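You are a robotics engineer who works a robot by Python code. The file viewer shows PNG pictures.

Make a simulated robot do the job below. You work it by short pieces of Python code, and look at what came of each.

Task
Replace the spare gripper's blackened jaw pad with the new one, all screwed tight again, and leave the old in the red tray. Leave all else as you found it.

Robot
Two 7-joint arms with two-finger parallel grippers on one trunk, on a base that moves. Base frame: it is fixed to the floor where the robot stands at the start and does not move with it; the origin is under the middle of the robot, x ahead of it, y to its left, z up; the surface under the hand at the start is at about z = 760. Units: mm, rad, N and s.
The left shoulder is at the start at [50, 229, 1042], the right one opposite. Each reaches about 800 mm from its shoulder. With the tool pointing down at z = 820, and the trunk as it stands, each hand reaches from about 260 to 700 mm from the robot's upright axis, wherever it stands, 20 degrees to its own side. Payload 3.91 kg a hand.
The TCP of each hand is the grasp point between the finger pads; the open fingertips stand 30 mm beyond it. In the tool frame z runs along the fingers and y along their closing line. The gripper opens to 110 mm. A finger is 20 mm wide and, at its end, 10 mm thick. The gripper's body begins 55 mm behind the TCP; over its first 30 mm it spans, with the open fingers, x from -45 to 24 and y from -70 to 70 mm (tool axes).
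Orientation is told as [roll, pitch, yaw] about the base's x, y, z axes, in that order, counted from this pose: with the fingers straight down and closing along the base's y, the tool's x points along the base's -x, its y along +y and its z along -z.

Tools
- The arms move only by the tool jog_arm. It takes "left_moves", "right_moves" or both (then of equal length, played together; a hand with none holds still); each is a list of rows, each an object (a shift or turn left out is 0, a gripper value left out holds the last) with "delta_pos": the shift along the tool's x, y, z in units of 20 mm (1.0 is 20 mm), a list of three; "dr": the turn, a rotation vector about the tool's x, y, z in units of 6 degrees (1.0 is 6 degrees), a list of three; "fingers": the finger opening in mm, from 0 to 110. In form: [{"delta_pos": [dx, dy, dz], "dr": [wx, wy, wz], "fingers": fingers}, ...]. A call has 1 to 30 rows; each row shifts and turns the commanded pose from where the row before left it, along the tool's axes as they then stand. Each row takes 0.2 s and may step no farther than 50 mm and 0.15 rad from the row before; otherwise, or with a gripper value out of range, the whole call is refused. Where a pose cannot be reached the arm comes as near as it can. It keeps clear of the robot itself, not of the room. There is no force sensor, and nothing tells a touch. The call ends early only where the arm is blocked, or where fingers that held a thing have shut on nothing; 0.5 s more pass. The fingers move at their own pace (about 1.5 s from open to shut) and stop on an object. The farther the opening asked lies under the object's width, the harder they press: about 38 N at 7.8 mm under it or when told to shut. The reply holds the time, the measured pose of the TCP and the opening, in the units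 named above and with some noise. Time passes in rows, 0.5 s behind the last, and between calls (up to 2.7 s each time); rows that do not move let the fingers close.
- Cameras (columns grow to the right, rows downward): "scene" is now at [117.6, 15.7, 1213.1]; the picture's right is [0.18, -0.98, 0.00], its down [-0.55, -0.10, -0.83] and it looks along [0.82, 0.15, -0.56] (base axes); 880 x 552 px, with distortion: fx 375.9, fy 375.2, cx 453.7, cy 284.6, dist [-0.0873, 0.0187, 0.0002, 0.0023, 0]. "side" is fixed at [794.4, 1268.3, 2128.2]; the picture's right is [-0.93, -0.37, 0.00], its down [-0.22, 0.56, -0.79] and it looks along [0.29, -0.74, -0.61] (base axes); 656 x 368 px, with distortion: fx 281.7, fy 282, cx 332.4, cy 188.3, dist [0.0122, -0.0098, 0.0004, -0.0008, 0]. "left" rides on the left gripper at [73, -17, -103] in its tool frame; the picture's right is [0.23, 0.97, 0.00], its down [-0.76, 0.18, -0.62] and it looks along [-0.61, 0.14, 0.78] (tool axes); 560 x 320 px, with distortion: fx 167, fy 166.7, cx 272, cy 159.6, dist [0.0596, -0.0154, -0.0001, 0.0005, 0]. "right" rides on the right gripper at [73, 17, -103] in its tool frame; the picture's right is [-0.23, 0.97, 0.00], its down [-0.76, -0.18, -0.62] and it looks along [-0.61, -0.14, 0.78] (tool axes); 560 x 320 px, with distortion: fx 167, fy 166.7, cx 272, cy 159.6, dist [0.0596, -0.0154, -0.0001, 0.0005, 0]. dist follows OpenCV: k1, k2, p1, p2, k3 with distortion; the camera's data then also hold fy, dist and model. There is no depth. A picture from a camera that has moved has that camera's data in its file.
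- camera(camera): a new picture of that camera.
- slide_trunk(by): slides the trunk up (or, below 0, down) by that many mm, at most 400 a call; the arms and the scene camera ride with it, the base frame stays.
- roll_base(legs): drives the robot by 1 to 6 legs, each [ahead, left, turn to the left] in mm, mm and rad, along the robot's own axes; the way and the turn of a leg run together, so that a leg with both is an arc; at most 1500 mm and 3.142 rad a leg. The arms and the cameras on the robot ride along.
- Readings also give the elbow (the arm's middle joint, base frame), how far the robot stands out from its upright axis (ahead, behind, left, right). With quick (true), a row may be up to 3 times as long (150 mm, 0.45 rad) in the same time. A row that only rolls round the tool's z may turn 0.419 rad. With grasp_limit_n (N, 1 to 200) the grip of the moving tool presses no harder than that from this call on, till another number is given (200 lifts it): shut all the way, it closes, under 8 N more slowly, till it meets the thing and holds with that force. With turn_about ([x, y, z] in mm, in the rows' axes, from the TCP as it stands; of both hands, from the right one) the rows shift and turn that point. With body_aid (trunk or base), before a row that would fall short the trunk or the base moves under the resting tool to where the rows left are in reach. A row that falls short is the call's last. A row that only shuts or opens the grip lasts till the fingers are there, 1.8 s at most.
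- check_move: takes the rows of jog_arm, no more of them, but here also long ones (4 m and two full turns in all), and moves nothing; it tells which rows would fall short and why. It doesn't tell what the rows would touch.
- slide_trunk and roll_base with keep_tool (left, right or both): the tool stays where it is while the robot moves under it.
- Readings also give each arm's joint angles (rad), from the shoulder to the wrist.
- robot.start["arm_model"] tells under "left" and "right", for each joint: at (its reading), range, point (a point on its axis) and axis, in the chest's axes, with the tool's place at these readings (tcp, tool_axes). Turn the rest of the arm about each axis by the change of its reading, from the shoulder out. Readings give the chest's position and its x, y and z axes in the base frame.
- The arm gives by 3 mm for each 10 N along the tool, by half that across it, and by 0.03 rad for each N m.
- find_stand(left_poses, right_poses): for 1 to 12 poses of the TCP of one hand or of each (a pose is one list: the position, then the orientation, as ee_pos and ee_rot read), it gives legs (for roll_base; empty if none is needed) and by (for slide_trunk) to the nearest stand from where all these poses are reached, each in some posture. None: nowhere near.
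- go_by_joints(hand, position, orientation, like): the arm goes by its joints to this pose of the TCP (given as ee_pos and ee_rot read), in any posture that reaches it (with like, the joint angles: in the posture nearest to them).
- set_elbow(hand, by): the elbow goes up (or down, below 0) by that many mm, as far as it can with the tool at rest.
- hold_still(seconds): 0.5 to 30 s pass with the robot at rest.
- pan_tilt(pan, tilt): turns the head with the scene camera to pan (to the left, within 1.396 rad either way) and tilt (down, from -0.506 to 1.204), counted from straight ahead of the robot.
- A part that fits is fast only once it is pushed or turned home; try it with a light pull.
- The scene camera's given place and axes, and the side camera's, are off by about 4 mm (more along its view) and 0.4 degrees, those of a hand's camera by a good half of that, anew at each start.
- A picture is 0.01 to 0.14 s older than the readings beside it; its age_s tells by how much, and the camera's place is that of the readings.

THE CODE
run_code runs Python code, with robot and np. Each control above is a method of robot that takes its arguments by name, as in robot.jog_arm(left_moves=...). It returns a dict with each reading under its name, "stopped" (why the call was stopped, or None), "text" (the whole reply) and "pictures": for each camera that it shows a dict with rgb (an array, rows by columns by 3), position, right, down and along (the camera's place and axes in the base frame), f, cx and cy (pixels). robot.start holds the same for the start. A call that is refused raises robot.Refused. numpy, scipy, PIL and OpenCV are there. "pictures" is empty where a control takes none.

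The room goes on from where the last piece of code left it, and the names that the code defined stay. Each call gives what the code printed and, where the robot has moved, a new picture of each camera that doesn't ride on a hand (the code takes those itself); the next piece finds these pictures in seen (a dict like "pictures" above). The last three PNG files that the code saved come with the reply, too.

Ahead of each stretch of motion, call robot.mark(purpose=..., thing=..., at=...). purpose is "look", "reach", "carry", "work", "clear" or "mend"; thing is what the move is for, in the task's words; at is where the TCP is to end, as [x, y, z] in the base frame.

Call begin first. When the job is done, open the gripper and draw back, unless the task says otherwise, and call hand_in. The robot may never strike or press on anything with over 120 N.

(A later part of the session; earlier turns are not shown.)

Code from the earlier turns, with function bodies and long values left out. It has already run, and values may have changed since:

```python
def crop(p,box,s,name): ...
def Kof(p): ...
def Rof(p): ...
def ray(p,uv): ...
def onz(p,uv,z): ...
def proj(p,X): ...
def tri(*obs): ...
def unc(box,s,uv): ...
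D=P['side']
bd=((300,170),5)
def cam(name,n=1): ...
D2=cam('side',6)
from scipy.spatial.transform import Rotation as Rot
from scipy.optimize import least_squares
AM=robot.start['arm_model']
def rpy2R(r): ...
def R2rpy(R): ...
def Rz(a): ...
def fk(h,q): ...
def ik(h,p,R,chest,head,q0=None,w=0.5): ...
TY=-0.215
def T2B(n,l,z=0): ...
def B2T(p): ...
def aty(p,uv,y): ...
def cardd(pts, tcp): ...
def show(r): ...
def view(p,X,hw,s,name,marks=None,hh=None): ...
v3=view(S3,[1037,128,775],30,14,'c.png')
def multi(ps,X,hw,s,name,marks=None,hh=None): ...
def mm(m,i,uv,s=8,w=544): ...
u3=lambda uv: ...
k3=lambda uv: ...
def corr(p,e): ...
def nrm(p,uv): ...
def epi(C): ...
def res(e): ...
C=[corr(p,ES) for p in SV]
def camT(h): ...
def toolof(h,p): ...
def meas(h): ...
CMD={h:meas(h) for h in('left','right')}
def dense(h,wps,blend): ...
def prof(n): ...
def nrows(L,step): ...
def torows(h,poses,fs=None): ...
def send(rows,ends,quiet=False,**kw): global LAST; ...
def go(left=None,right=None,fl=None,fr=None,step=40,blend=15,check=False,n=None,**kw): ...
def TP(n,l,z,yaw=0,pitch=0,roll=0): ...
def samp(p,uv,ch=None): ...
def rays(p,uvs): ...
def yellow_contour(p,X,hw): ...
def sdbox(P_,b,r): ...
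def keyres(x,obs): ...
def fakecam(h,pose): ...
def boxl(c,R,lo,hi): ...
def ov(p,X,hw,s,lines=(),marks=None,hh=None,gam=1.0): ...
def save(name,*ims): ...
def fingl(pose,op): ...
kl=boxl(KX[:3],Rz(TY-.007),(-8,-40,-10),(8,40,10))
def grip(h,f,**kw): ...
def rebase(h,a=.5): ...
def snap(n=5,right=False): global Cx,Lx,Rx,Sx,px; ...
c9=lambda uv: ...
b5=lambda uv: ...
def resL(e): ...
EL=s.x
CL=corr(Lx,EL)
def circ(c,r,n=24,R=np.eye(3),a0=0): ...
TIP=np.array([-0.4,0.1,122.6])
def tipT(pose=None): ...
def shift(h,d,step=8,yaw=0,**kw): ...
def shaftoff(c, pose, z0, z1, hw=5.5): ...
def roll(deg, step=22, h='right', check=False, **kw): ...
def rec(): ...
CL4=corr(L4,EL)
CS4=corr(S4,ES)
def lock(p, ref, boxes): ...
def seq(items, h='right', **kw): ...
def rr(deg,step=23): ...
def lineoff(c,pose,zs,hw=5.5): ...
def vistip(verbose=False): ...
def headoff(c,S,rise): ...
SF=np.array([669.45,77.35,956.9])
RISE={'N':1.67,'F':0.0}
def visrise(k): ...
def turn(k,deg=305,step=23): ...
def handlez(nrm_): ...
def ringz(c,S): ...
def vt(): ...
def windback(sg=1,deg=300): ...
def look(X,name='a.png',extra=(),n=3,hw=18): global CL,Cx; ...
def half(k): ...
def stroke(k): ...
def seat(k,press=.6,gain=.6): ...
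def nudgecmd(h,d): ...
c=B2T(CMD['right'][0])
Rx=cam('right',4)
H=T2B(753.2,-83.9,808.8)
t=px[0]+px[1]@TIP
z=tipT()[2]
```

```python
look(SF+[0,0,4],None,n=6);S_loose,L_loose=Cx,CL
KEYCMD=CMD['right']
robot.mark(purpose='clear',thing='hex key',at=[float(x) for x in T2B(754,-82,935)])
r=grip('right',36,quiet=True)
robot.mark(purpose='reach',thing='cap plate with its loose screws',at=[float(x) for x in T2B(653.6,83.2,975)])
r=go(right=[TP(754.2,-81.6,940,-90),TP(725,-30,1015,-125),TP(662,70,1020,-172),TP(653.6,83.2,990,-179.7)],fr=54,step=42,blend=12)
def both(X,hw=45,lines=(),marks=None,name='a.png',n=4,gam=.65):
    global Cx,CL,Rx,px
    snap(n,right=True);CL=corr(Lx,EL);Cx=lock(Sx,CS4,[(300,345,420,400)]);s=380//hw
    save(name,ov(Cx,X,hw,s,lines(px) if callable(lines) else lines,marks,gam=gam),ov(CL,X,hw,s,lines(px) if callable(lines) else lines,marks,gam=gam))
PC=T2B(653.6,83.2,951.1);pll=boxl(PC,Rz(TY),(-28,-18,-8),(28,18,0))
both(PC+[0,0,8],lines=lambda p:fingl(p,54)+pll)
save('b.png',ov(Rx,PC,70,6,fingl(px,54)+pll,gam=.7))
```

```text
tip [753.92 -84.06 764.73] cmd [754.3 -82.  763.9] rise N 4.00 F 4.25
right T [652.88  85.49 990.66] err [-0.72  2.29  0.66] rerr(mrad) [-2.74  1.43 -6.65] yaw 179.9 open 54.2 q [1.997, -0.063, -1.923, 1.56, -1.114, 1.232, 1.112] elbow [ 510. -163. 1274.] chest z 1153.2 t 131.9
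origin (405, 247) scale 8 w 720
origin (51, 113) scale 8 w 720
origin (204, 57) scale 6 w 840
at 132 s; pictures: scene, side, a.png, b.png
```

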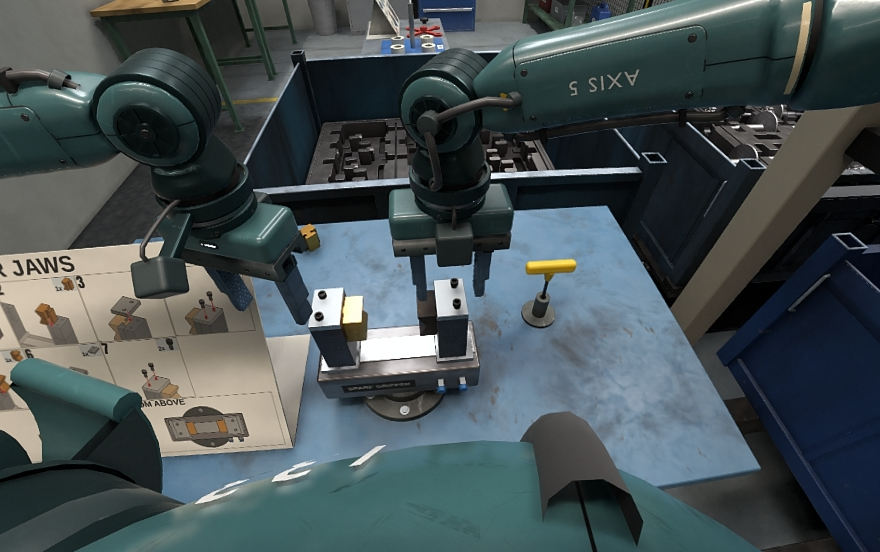

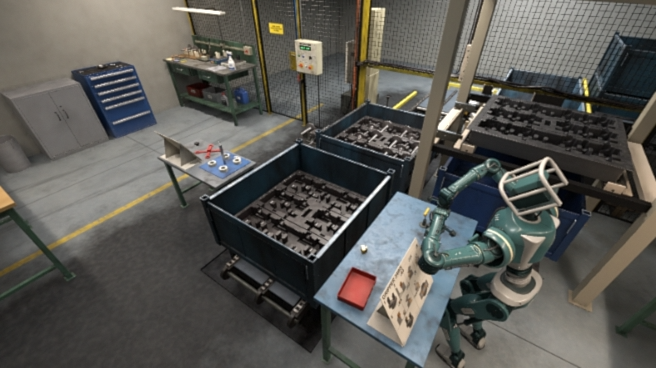

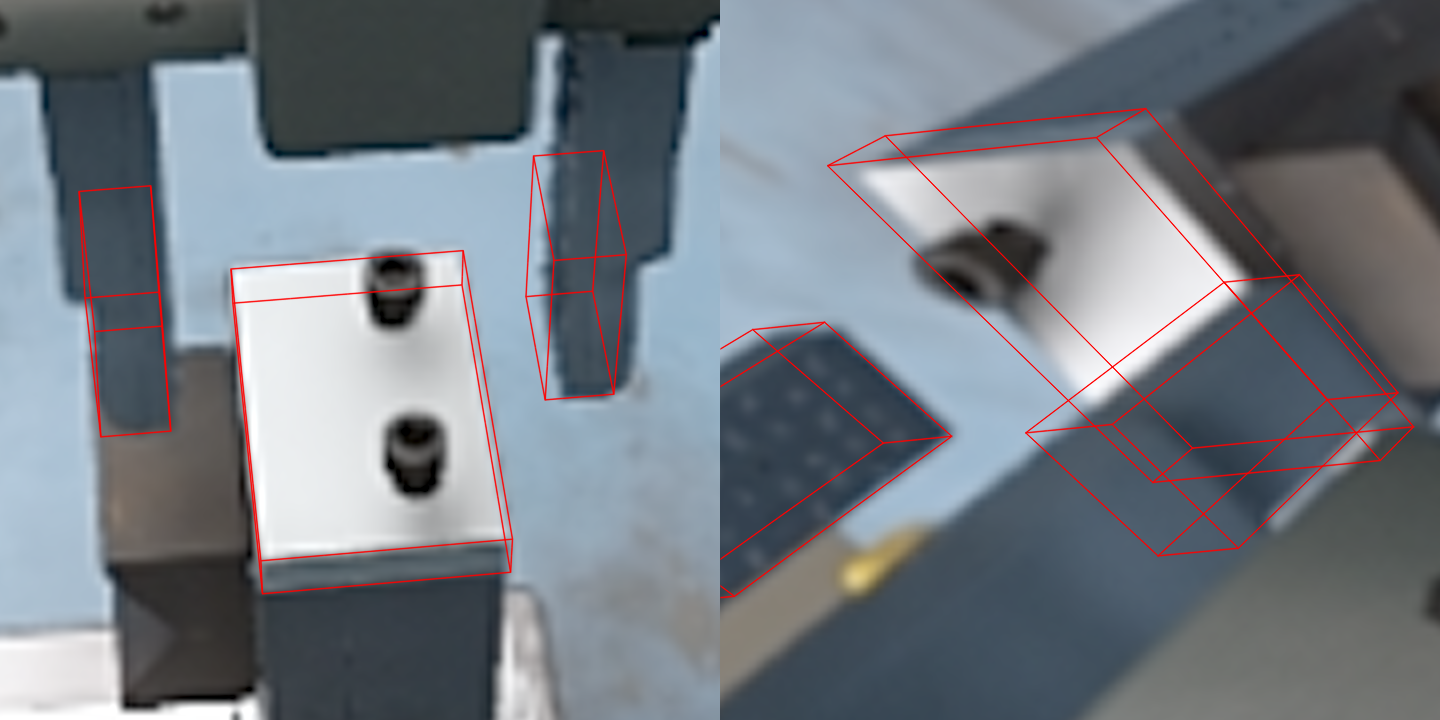

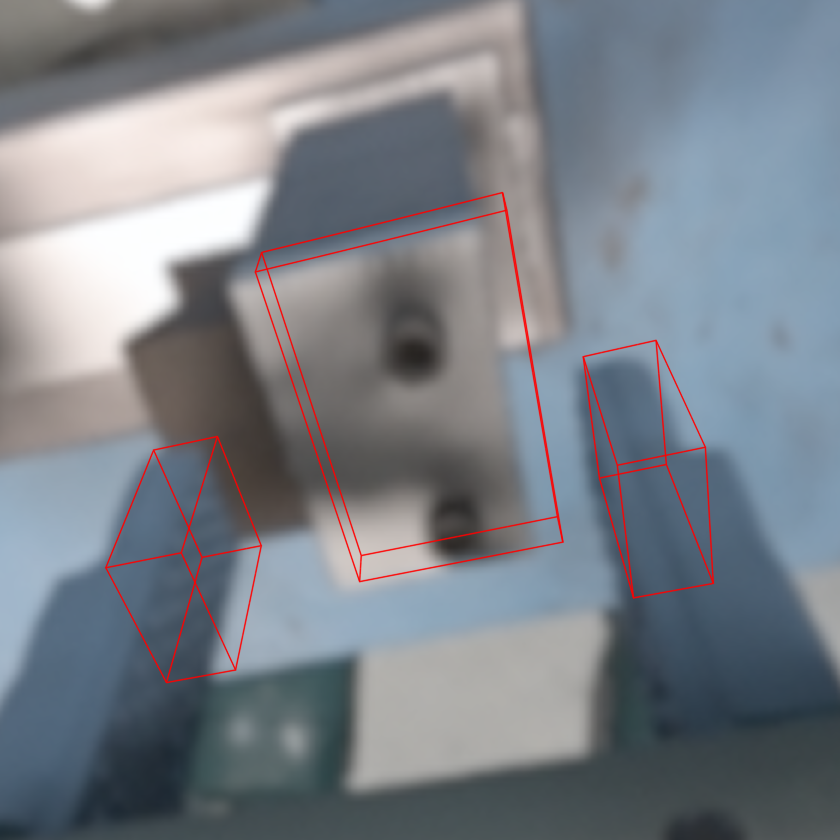

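```python
r=go(right=[TP(653.6,83.0,974.3,-179.7)],step=7)
LB2=[(120,70,260,100),(160,95,200,125)]
def both(X,hw=45,lines=(),marks=None,name='a.png',n=4,gam=.65,lockL=True):
    global Cx,CL,Rx,px
    snap(n,right=True);CL=lock(Lx,CL4,LB2) if lockL else corr(Lx,EL);Cx=lock(Sx,CS4,[(300,345,420,400)]);s=380//hw
    save(name,ov(Cx,X,hw,s,lines(px) if callable(lines) else lines,marks,gam=gam),ov(CL,X,hw,s,lines(px) if callable(lines) else lines,marks,gam=gam))
both(PC+[0,0,2],lines=fingl(CMD['right'],54)+pll)
```

```text
right T [655.13  83.43 974.42] err [1.53 0.43 0.12] rerr(mrad) [-0.02  0.3  -6.04] yaw 180.0 open 54.2 q [1.97, -0.073, -1.946, 1.559, -1.136, 1.206, 1.117] elbow [ 513. -164. 1267.] chest z 1153.2 t 133.2
origin (405, 250) scale 8 w 720
origin (58, 110) scale 8 w 720
at 133 s; pictures: scene, side, a.png
```

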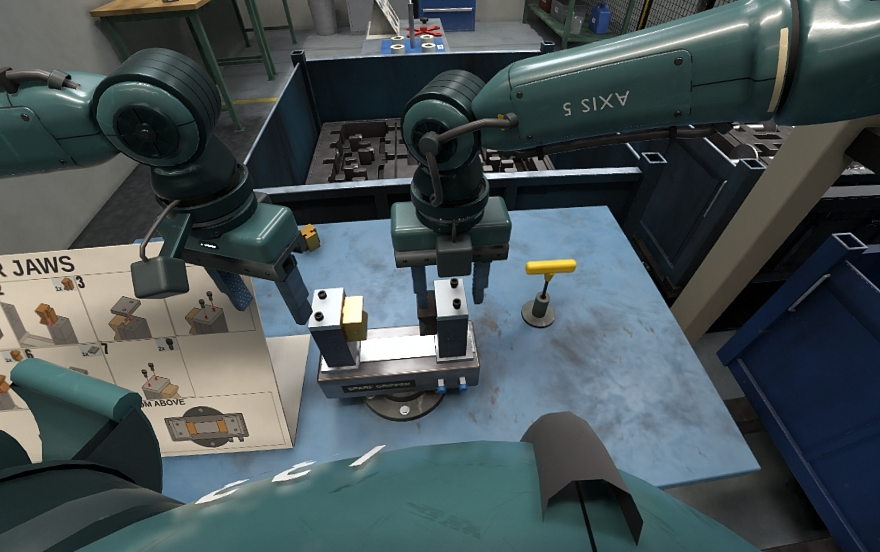

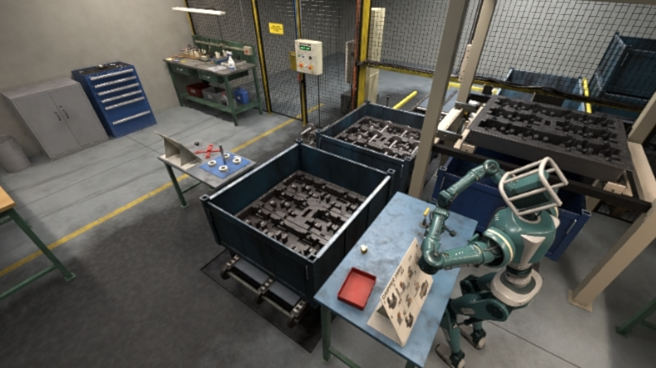

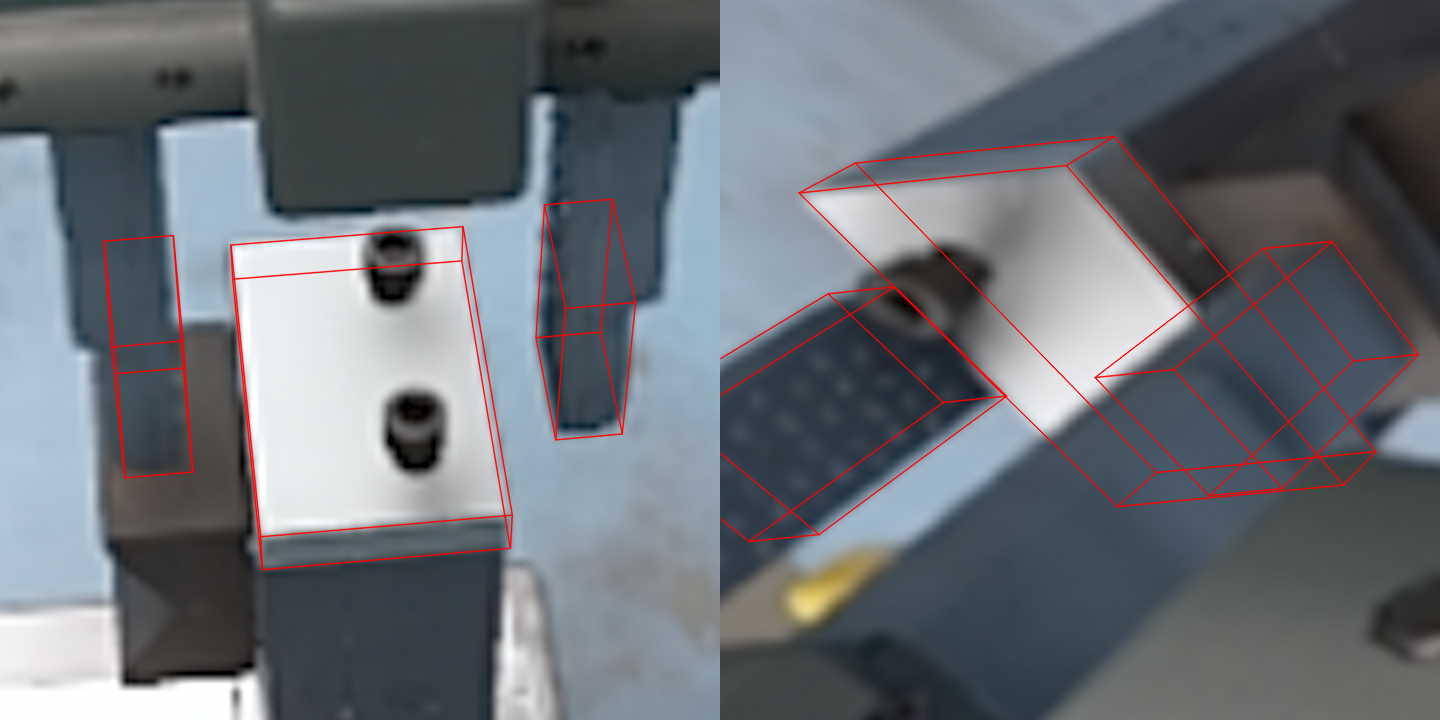

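```python
r=grip('right',0)
both(PC+[0,0,2],name='b.png',n=6);S_grip,L_grip,R_grip=Cx,CL,Rx;PLATECMD=CMD['right']
robot.mark(purpose='carry',thing='cap plate with its loose screws, off the jaw',at=[float(x) for x in T2B(675,-55,1000)])
r=seq([((0,0,1.5),0),((0,0,2.5),0),((0,0,3),0)])
both(PC+[0,0,2],lines=pll)
save('c.png',ov(R_grip,PC,60,6,gam=.7),ov(Rx,PC+[0,0,7],60,6,gam=.7))
```

```text
right T [655.01  83.46 974.21] err [ 1.41  0.46 -0.09] rerr(mrad) [-0.33  0.24 -5.91] yaw 180.0 open 35.0 q [1.97, -0.073, -1.946, 1.559, -1.136, 1.206, 1.117] elbow [ 513. -164. 1267.] chest z 1153.2 t 133.9
origin (405, 250) scale 8 w 720
origin (58, 110) scale 8 w 720
right T [654.73  83.6  981.75] err [1.13 0.6  0.45] rerr(mrad) [-3.12  1.37 -6.68] yaw 179.9 open 35.0 q [1.981, -0.068, -1.936, 1.559, -1.127, 1.218, 1.114] elbow [ 512. -166. 1268.] chest z 1153.2 t 134.8
origin (405, 250) scale 8 w 720
origin (58, 110) scale 8 w 720
origin (213, 78) scale 6 w 720
origin (213, 77) scale 6 w 720
at 135 s; pictures: scene, side, b.png, a.png, c.png
```

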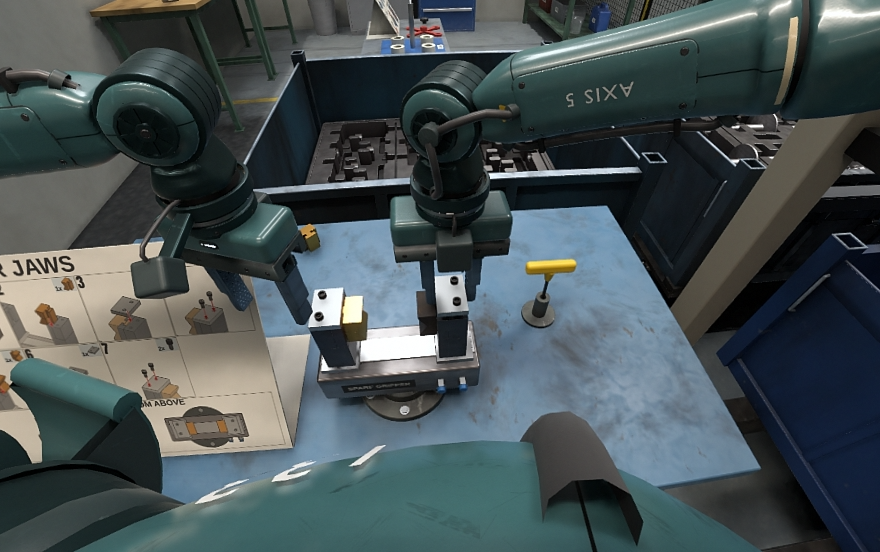

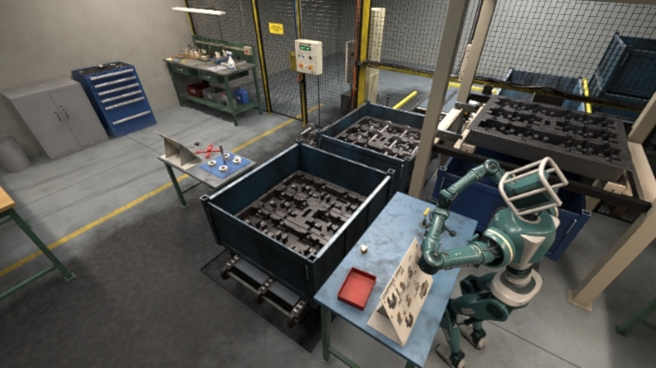

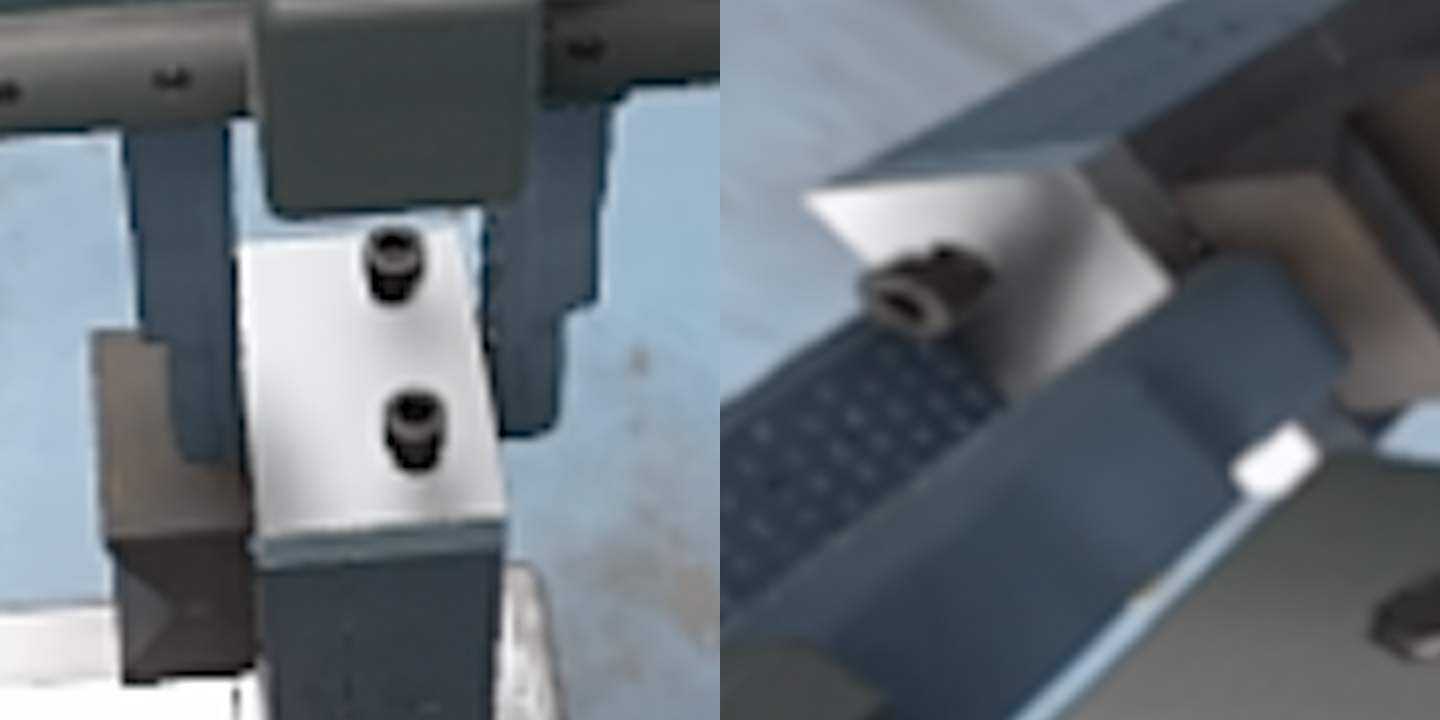

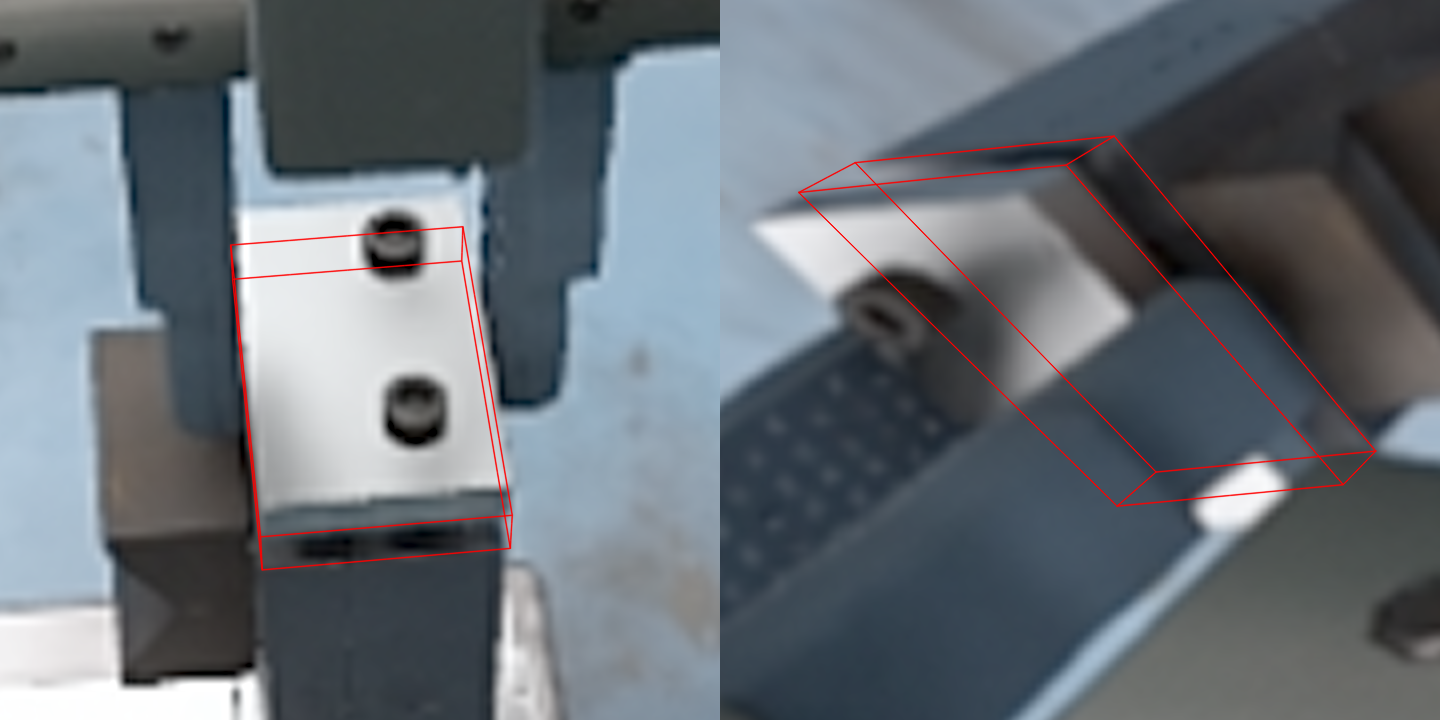

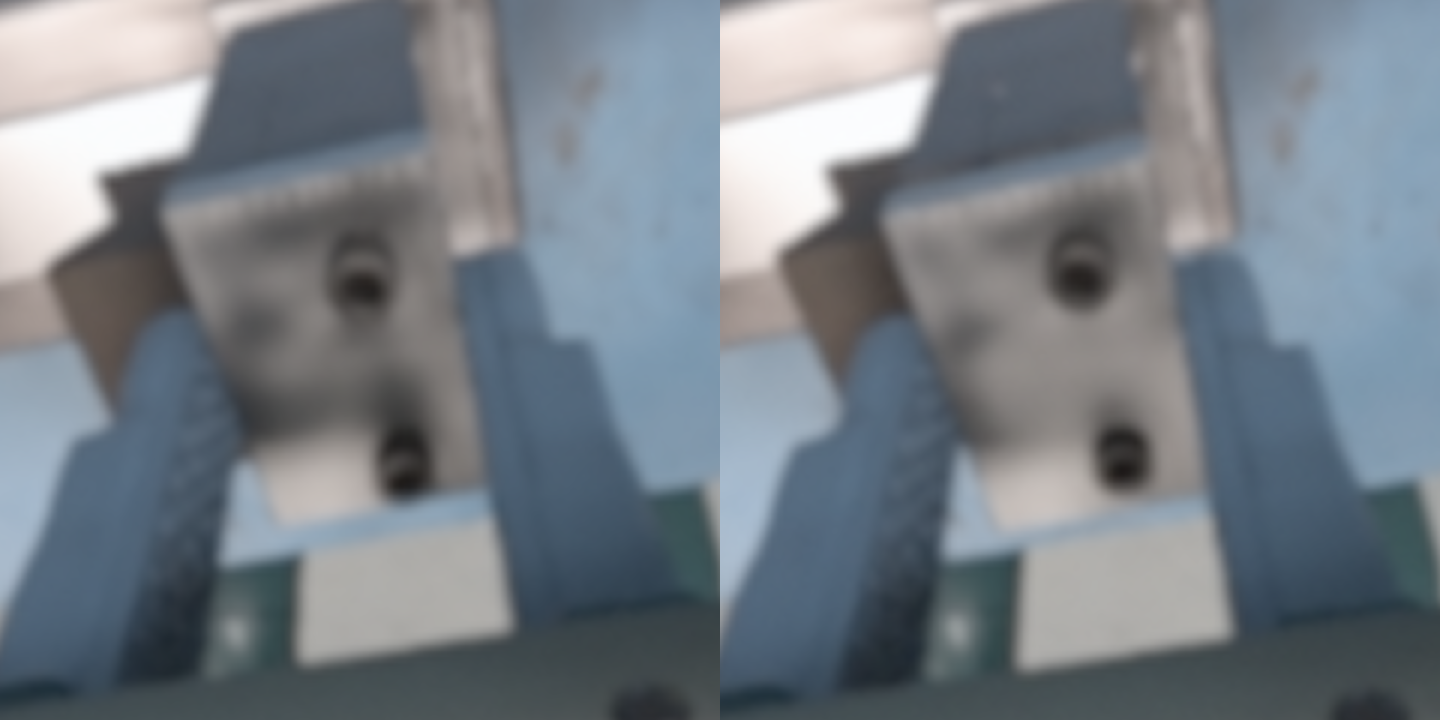

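```python
S_up7,L_up7,R_up7=Cx,CL,Rx
r=go(right=[TP(653.6,83,1000,-179.7),TP(675,-60,1000,-179.7)],step=22,blend=8)
both(PC+[0,0,-8]+T2B(0,10,0),n=8,hw=38);S_open,L_open,R_open=Cx,CL,Rx
crop(Rx,(0,0,560,320),2.4,'b.png')
save('c.png',ov(C[2],[1033,122,785],18,16),ov(Cx,[1033,122,785],18,16),ov(C[1],[1033,122,785],14,16))
```

```text
right T [ 674.7   -59.39 1000.39] err [-0.3   0.61  0.39] rerr(mrad) [-3.21  2.01 -5.64] yaw 180.0 open 35.0 q [2.012, 0.281, -2.004, 1.634, -1.148, 1.272, 0.838] elbow [ 469. -259. 1273.] chest z 1151.5 t 137.3
origin (404, 263) scale 10 w 760
origin (80, 111) scale 10 w 760
origin (267, 333) scale 16 w 576
origin (293, 217) scale 16 w 576
origin (458, 246) scale 16 w 448
at 137 s; pictures: scene, side, a.png, b.png, c.png
```

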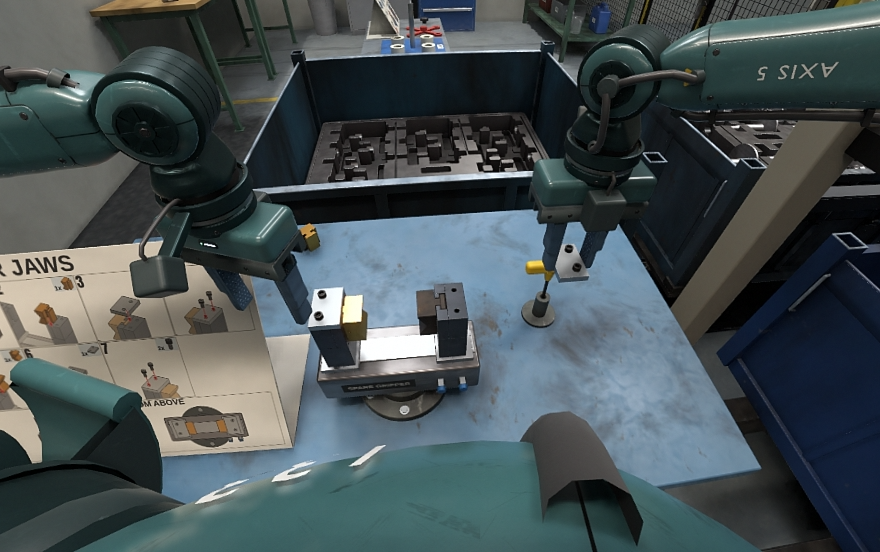

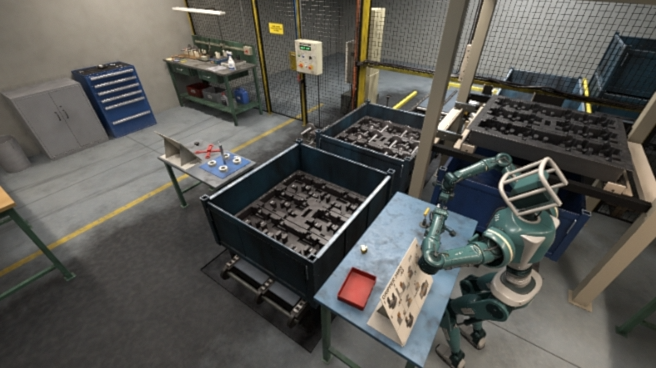

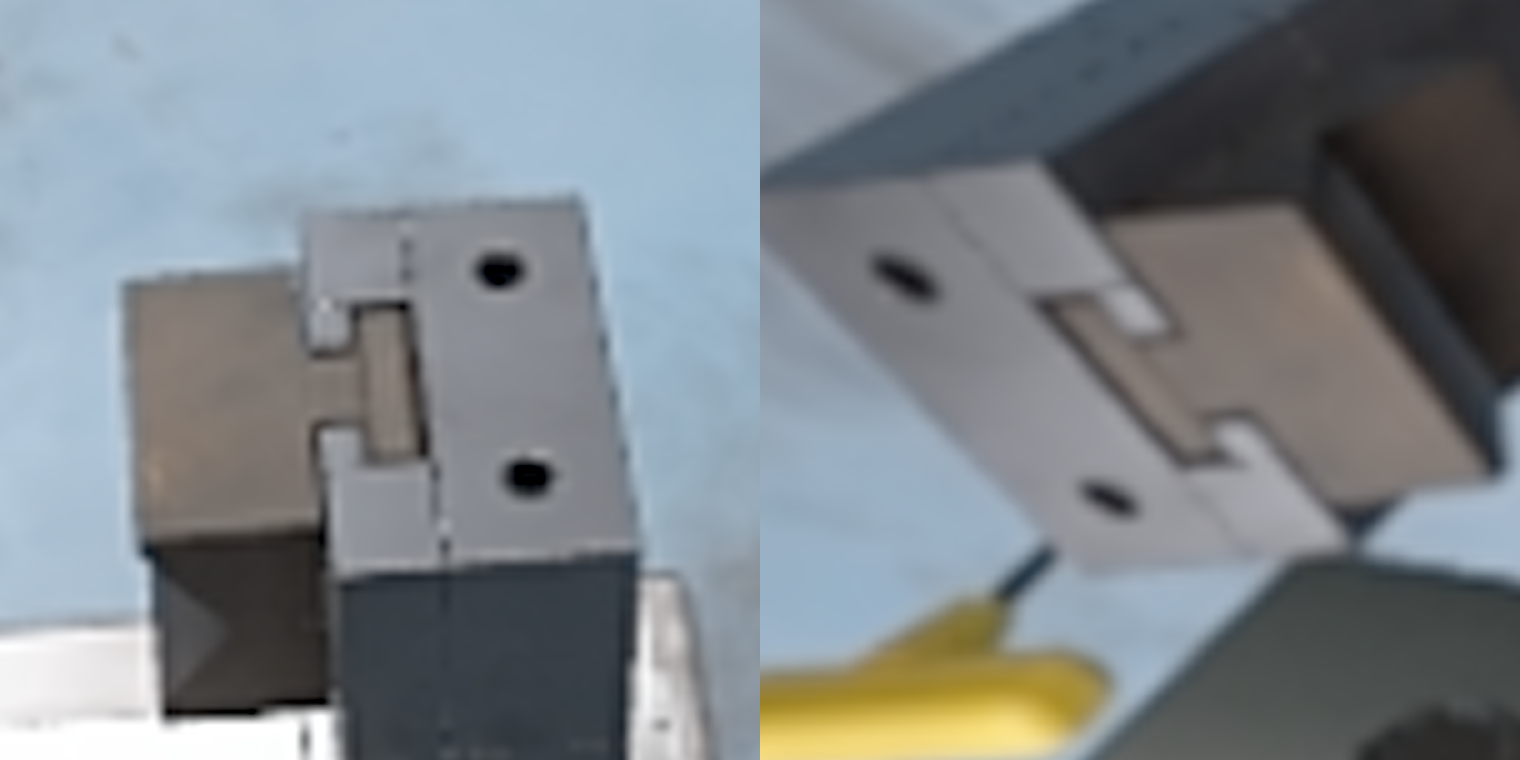

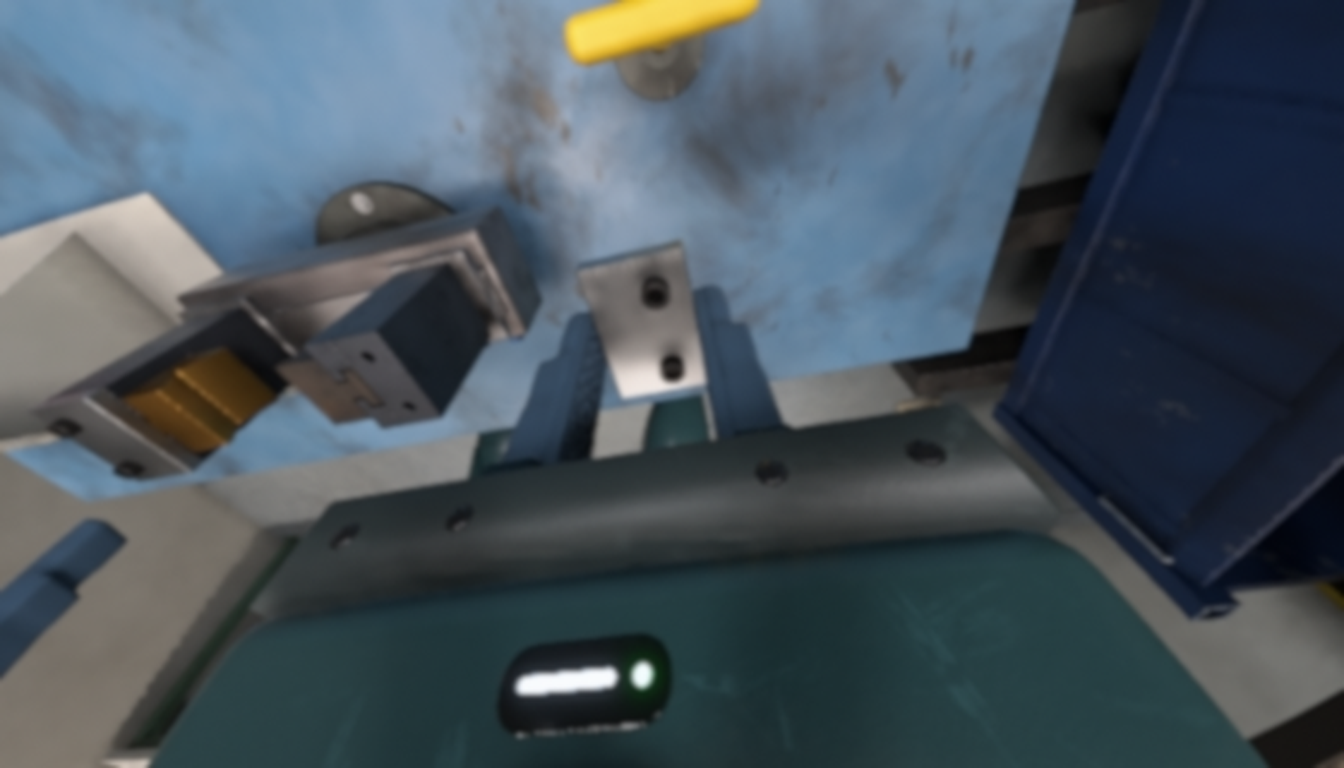

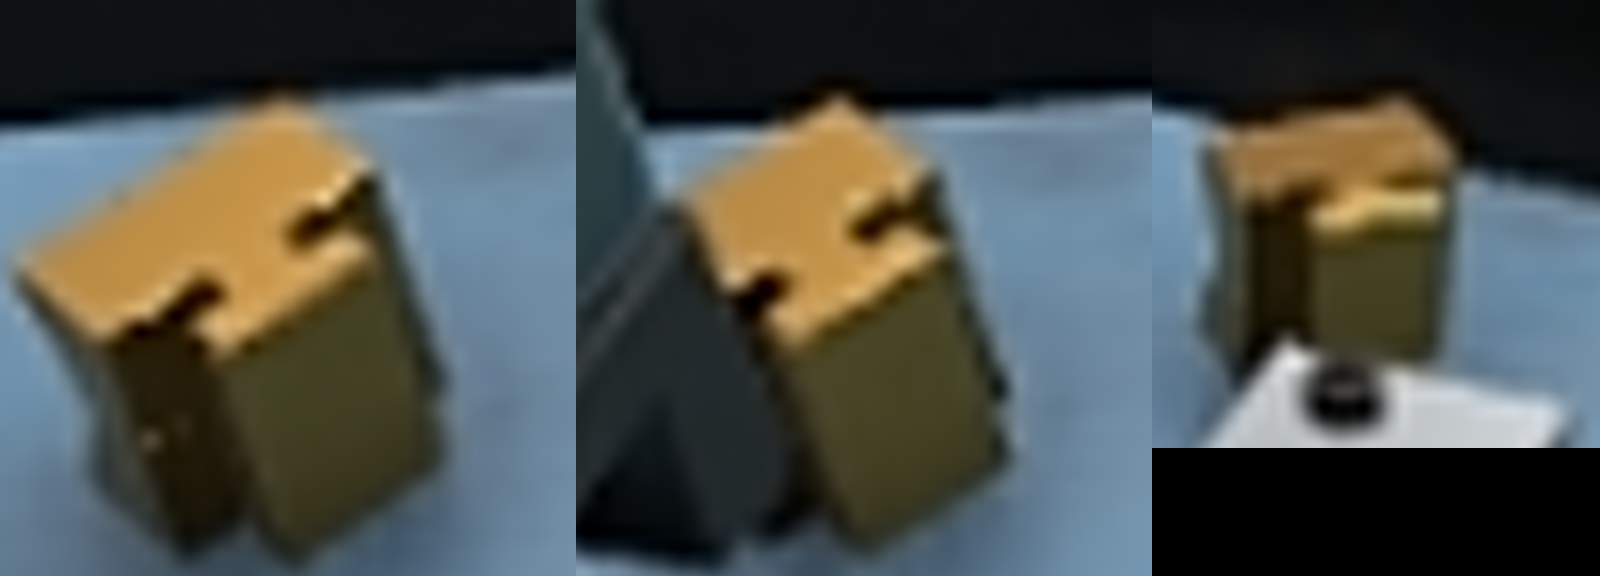

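```python
f=lambda uv:B2T(onz(S_open,unc((404,263),10,uv),943.1))[:2]
g=lambda uv:B2T(onz(L_open,unc((80,111),10,(uv[0]-760,uv[1])),943.1))[:2]
for nm,a,b in [('post FL',(301,213),(1350,552)),('post FR',(580,196),(1080,578)),('post NR',(640,550),None),('post NL',(333,578),(1038,160)),('pad FL',(123,284),(1497,478)),('pad NL',(142,545),(1297,203)),('slot FR',(410,303),(1183,467)),('slot NR',(430,458),(1030,298)),('slot FL',(352,307),(1245,462)),('slot NL',(366,462),(1095,292)),('neck F',(330,353),(1225,413)),('neck N',(338,427),(1158,338)),('hole F',(499,271),(1108,498)),('hole N',(530,476),(905,277))]:
    print(nm,f(a),g(b) if b else '')
o,d=ray(S_open,unc((404,263),10,(163,724)));o,d=B2T(o),B2T(d);print('pad bottom',o+d*(633.6-o[0])/d[0])
u2=lambda uv:unc((267,333),16,uv);u1=lambda uv:unc((458,246),16,(uv[0]-1152,uv[1]));u3_=lambda uv:unc(v3[0],v3[1],uv)
NP={}
for nm,a,b,c in [('VL',(15,263),(158,311),(1207,140)),('VR',(283,94),(380,172),(1405,103)),('BR',(372,170),(470,236),(1455,160)),('BL',(105,343),(246,377),(1240,200)),('TL',(222,360),(345,391),(1325,235)),('TR',(375,255),(477,307),(1442,210)),('TLb',(290,568),(408,577),None),('TRb',(438,470),(535,497),None),('BLb',(188,562),(322,566),None)]:
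    ob=[(C[2],u2(a)),(C[3],u3_(b))]+([(C[1],u1(c))] if c else [])
    if c: X,e=tri(*ob);print(nm,B2T(X),np.array(e),B2T(onz(C[3],u3_(b),803)))
    else: print(nm,B2T(onz(*ob[0],759)),B2T(onz(*ob[1],759)))
print('table corners',B2T(tri((C[0],(749,274)),(C[2],(577,307)),(C[3],(606,206)))[0]))
print('tray',[B2T(onz(D,unc(*bd,uv),790)).round() for uv in [(265,488),(383,533),(313,688),(187,630)]],'pad by side',B2T(onz(D,unc(*bd,(320,387)),803)))
print('bin rim',B2T(tri((C[0],(821,247)),(C[3],(654,157)))[0]))
save('a.png',ov(D2,[1000,350,780],50,12))
```

```text
post FL [682.01 100.91] [681.28 100.24]
post FR [681.13  65.93] [681.32  64.83]
post NR [625.95  65.86] 
post NL [625.75 101.53] [625.73 101.75]
pad FL [672.73 123.56] [672.07 124.74]
pad NL [632.77 123.18] [633.46 124.94]
slot FR [665.96  88.77] [666.05  89.08]
slot NR [641.92  88.7 ] [641.62  88.62]
slot FL [666.08  95.88] [666.19  96.74]
slot NL [642.12  96.27] [641.67  96.13]
neck F [659.13  99.14] [659.02  99.17]
neck N [647.7   99.12] [648.2   98.73]
hole F [669.92  77.39] [669.51  77.15]
hole N [638.01  77.27] [637.57  77.35]
pad bottom [633.6  123.16 904.45]
VL [981.03 372.17 797.  ] [0.36 0.86 0.57] [973.2  369.75 803.  ]
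VR [1012.69  345.51  793.92] [0.61 0.38 0.23] [1001.2   341.69  803.  ]
BR [993.3  329.43 795.91] [0.3  0.34 0.05] [984.62 326.04 803.  ]
BL [966.69 358.81 795.02] [0.37 0.56 0.88] [956.99 354.27 803.  ]
TL [962.2  342.99 794.42] [0.43 0.31 0.73] [952.22 339.38 803.  ]
TR [979.54 327.11 793.65] [0.55 0.37 0.2 ] [968.41 322.8  803.  ]
TLb [960.82 343.75 759.  ] [960.49 343.63 759.  ]
TRb [975.72 327.4  759.  ] [976.05 326.62 759.  ]
BLb [963.96 357.13 759.  ] [964.43 357.09 759.  ]
table corners [1056.81 -338.3   752.27]
tray [array([971., 507., 790.]), array([831., 486., 790.]), array([807., 689., 790.]), array([948., 706., 790.])] pad by side [985.82 350.77 803.  ]
bin rim [1203.25 -521.93  793.9 ]
origin (309, 230) scale 12 w 1200
at 137 s; pictures: a.png
```

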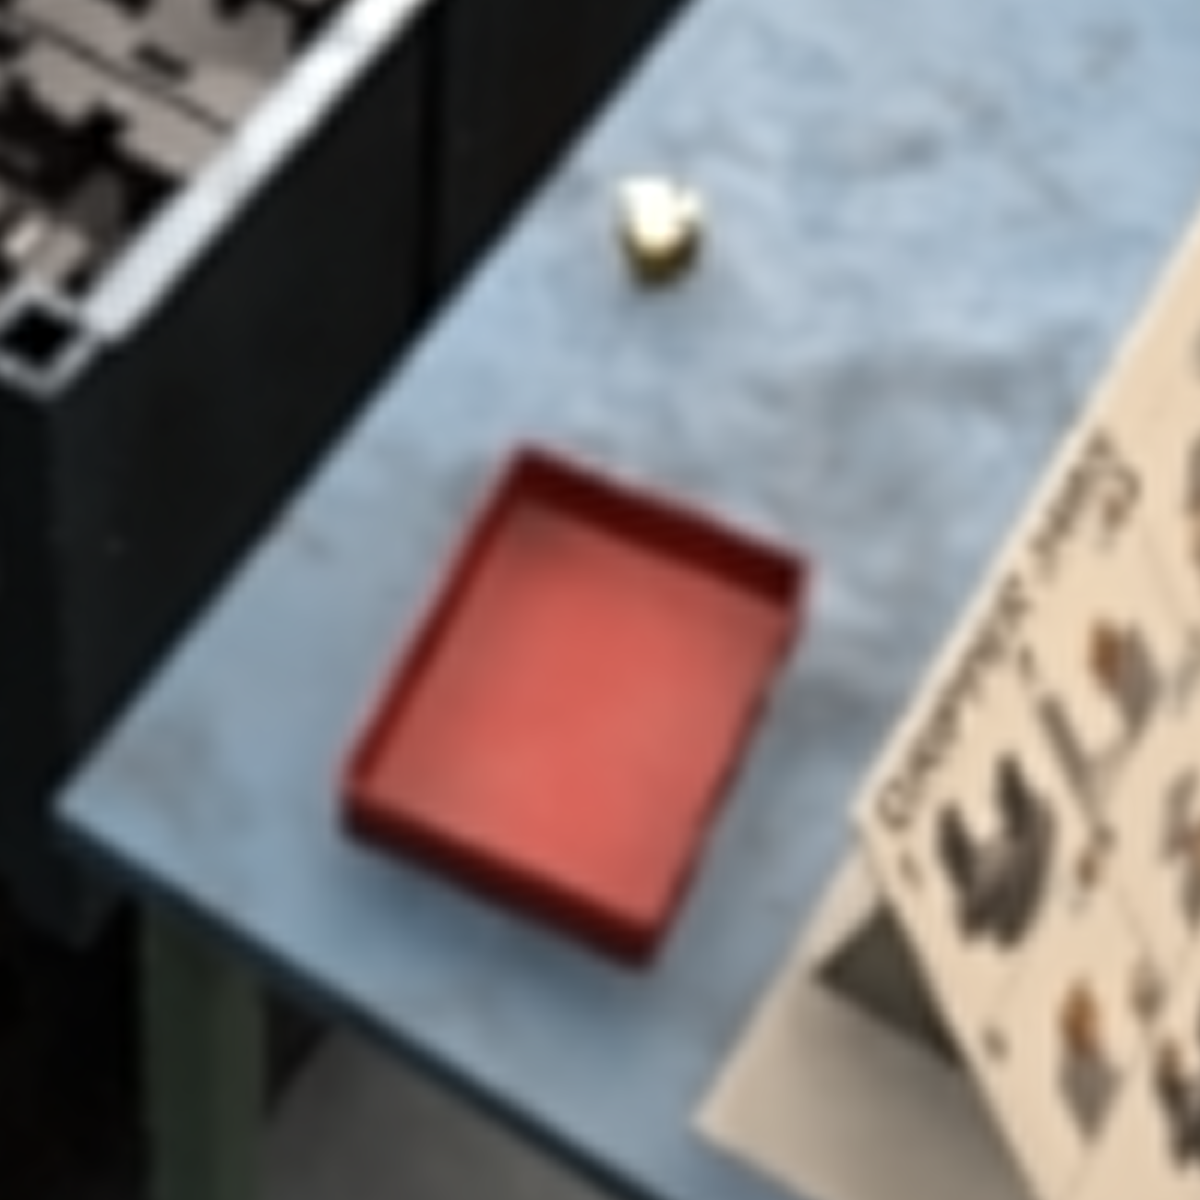

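```python
CH=np.array([287.5,72,1151.6]);HD=-0.575
def cardd(pts,tcp):
    ch=np.array([pts[1],pts[3],pts[5],tcp]);s,l=np.meshgrid(np.linspace(0,1,25),np.linspace(313,740,60))
    Cc=np.c_[557+150*s.ravel(),l.ravel(),764+261*s.ravel()];out=[]
    for i in range(3):
        L=np.linspace(ch[i],ch[i+1],25)@Rz(-TY).T;d=np.linalg.norm(L[:,None]-Cc[None],axis=2).min(1);out.append((round(d.min()),round(d.argmin()/24,2)))
    return [(a,float(b)) for a,b in out]
QL=np.array(LAST['left_joint angles']);print(QL)
def tryp(nm,pose,q7,q3s=(-1.9,-2.2,-2.5)):
    for q3 in q3s:
        m=AM['left'];rg=np.array(m['range']);pl_=Rz(-HD)@(pose[0]-CH);Rl=Rz(-HD)@pose[1]
        def f(q):
            a,b,_=fk('left',q);return np.r_[a-pl_,300*Rot.from_matrix(b@Rl.T).as_rotvec(),100*(q[2]-q3)]
        s=least_squares(f,[1.8,.7,q3,1.3,1.7,-1.1,q7],bounds=(rg[:,0],rg[:,1]));pts=fk('left',s.x)[2]@Rz(HD).T+CH
        print(nm,s.x,'err %.1f'%np.linalg.norm(s.fun[:6]),B2T(pts[3]).round(),cardd(pts,pose[0]))
def TPt(n,l,z,yaw,tilt):
    # tilt>0: wrist leans to the tool's +x (camera) side
    p,R=TP(n,l,z,yaw);return p,R@Rot.from_euler('y',-np.radians(tilt)).as_matrix()
print(B2T(-TPt(0,0,0,45,25)[1][:,2]))
for t in(20,28):
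    tryp('pickA %d'%t,TPt(982,346,808,-135,-t),-2.2)
    tryp('pickB %d'%t,TPt(982,346,808,45,t),1)
    tryp('slotA %d'%t,TPt(653,108,960,-90,-t),0)
    tryp('slotB %d'%t,TPt(653,108,960,90,t),2.9)
tryp('tray',TPt(885,552,812,-90,0),-1.5);tryp('tray',TPt(905,555,812,-90,0),-1.5)
```

```text
[ 2.05  1.31 -1.88  2.43  1.77 -1.58  1.11]
[-0.3  -0.3   0.91]
pickA 20 [ 1.41  0.71 -1.9   0.89  1.38 -1.09 -1.67] err 0.0 [ 686.  419. 1104.] [(82, 1.0), (63, 0.21), (233, 0.0)]
pickA 20 [ 1.52  0.66 -2.2   0.89  1.59 -0.98 -1.66] err 0.0 [ 693.  406. 1128.] [(104, 1.0), (82, 0.21), (233, 0.0)]
pickA 20 [ 1.62  0.58 -2.5   0.89  1.85 -0.87 -1.68] err 0.0 [ 698.  386. 1149.] [(125, 1.0), (98, 0.25), (233, 0.0)]
pickB 20 [ 1.41  0.71 -1.9   0.89  1.38 -1.09  1.47] err 0.0 [ 686.  419. 1105.] [(82, 1.0), (63, 0.21), (233, 0.0)]
pickB 20 [ 1.52  0.66 -2.2   0.89  1.59 -0.98  1.48] err 0.0 [ 693.  406. 1128.] [(104, 1.0), (82, 0.21), (233, 0.0)]
pickB 20 [ 1.62  0.58 -2.5   0.89  1.85 -0.87  1.46] err 0.0 [ 698.  386. 1149.] [(125, 1.0), (98, 0.25), (233, 0.0)]
slotA 20 [ 1.83  0.41 -1.9   1.9   1.8  -1.63  0.21] err 0.0 [ 696.  329. 1219.] [(192, 0.92), (184, 0.21), (206, 1.0)]
slotA 20 [ 2.09  0.29 -2.2   1.9   2.01 -1.36  0.12] err 0.0 [ 669.  301. 1292.] [(255, 0.71), (240, 0.42), (206, 1.0)]
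slotA 20 [ 2.34  0.04 -2.5   1.9   2.33 -1.06 -0.1 ] err 0.0 [ 613.  247. 1356.] [(307, 0.46), (283, 0.67), (206, 1.0)]
slotB 20 [ 2.21  0.19 -2.35  1.82  2.21 -1.26  3.  ] err 33.0 [ 647.  280. 1324.] [(281, 0.62), (265, 0.5), (206, 1.0)]
slotB 20 [ 2.31  0.08 -2.47  1.87  2.32 -1.12  3.  ] err 14.3 [ 621.  255. 1350.] [(302, 0.5), (282, 0.62), (206, 1.0)]
slotB 20 [ 2.36  0.01 -2.53  1.9   2.38 -1.03  3.  ] err 1.5 [ 604.  239. 1361.] [(312, 0.42), (286, 0.71), (206, 1.0)]
pickA 28 [ 1.39  0.72 -1.9   0.98  1.17 -1.1  -1.5 ] err 0.0 [ 685.  423. 1102.] [(80, 1.0), (57, 0.21), (220, 0.0)]
pickA 28 [ 1.52  0.67 -2.2   0.98  1.36 -0.99 -1.46] err 0.0 [ 692.  408. 1128.] [(104, 1.0), (77, 0.25), (220, 0.0)]
pickA 28 [ 1.63  0.58 -2.5   0.98  1.58 -0.86 -1.44] err 0.0 [ 698.  386. 1152.] [(128, 1.0), (94, 0.29), (220, 0.0)]
pickB 28 [ 1.39  0.72 -1.9   0.98  1.17 -1.1   1.64] err 0.0 [ 685.  423. 1102.] [(80, 1.0), (57, 0.21), (220, 0.0)]
pickB 28 [ 1.52  0.67 -2.2   0.98  1.36 -0.99  1.68] err 0.0 [ 692.  408. 1128.] [(104, 1.0), (77, 0.25), (220, 0.0)]
pickB 28 [ 1.63  0.58 -2.5   0.98  1.58 -0.86  1.7 ] err 0.0 [ 698.  386. 1152.] [(128, 1.0), (94, 0.29), (220, 0.0)]
slotA 28 [ 1.8   0.34 -1.9   1.82  1.82 -1.75  0.21] err 0.0 [ 697.  304. 1212.] [(186, 0.92), (183, 0.12), (206, 1.0)]
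slotA 28 [ 2.06  0.2  -2.2   1.82  2.04 -1.48  0.11] err 0.0 [ 669.  275. 1284.] [(252, 0.75), (245, 0.33), (206, 1.0)]
slotA 28 [ 2.3  -0.04 -2.5   1.82  2.35 -1.19 -0.1 ] err 0.0 [ 611.  221. 1346.] [(306, 0.46), (294, 0.62), (206, 1.0)]
slotB 28 [ 2.19  0.09 -2.37  1.74  2.25 -1.37  3.  ] err 31.2 [ 642.  250. 1320.] [(283, 0.58), (277, 0.46), (206, 1.0)]
slotB 28 [ 2.28 -0.01 -2.47  1.79  2.35 -1.24  3.  ] err 13.8 [ 618.  228. 1341.] [(302, 0.5), (293, 0.58), (206, 1.0)]
slotB 28 [ 2.32 -0.07 -2.53  1.82  2.4  -1.17  3.  ] err 1.4 [ 602.  214. 1351.] [(311, 0.46), (298, 0.67), (206, 1.0)]
tray [ 1.4   1.21 -1.9   0.95  1.82 -1.14 -1.51] err 0.0 [ 610.  549. 1123.] [(138, 1.0), (51, 0.42), (180, 0.0)]
tray [ 1.57  1.17 -2.2   0.95  1.97 -1.07 -1.54] err 0.0 [ 618.  542. 1139.] [(145, 1.0), (61, 0.46), (180, 0.0)]
tray [ 1.71  1.11 -2.5   0.95  2.16 -0.99 -1.59] err 0.0 [ 628.  531. 1157.] [(153, 1.0), (72, 0.46), (180, 0.0)]
tray [ 1.38  1.11 -1.9   0.78  1.88 -1.16 -1.6 ] err 0.0 [ 628.  528. 1116.] [(120, 1.0), (54, 0.38), (199, 0.0)]
tray [ 1.52  1.08 -2.2   0.78  2.07 -1.09 -1.63] err 0.0 [ 636.  521. 1131.] [(128, 1.0), (65, 0.38), (199, 0.0)]
tray [ 1.63  1.02 -2.5   0.78  2.3  -1.03 -1.69] err 0.0 [ 645.  510. 1146.] [(136, 1.0), (76, 0.38), (199, 0.0)]
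at 137 s; pictures: none, as the robot has not moved
```

```python
LPARK=TP(635,278,1010,-20);CMD['left']=(LPARK[0]+T2B(-.8,-1.2,-.6),LPARK[1])
robot.mark(purpose='reach',thing='blackened jaw pad',at=[float(x) for x in T2B(653.2,114,957)])
r=go(left=[TP(650,135,1015,-80),TP(653.2,114,985,-89.7)],fl=58,step=42,blend=10)
def tri3(X,hw=40,lines=(),name='a.png',n=5,gam=.65,hwl=70):
    global Cx,CL,Rx,CR,px,lx
    snap(n,right=True);CL=corr(Lx,EL);lx=toolof('left',Lx);Cx=lock(Sx,CS4,[(300,350,480,420)]);CR=lock(Rx,R_openc,[(140,72,235,140)])
    s=380//hw
    save(name,ov(Cx,X,hw,s,lines,gam=gam),ov(CR,X,hw,s,lines,gam=gam))
    save('b.png',ov(CL,X,hwl,6,lines,gam=gam))
R_openc=R_open
postl=boxl(T2B(653.7,83.4,943.1),Rz(TY+.004),(-28,-18,-60),(28,18,0))
tri3(T2B(653,105,950),lines=fingl(CMD['left'],58)+postl)
```

```text
left T [653.71 114.4  984.57] err [ 0.51  0.4  -0.43] rerr(mrad) [ 1.62  0.84 -1.42] yaw -89.8 open 58.2 q [1.873, 0.675, -1.827, 2.101, 1.744, -1.398, 0.178] elbow [ 684.  411. 1224.] chest z 1152.6 t 140.3
origin (392, 259) scale 9 w 720
origin (100, 128) scale 9 w 720
origin (197, 70) scale 6 w 840
at 140 s; pictures: scene, side, a.png, b.png
```

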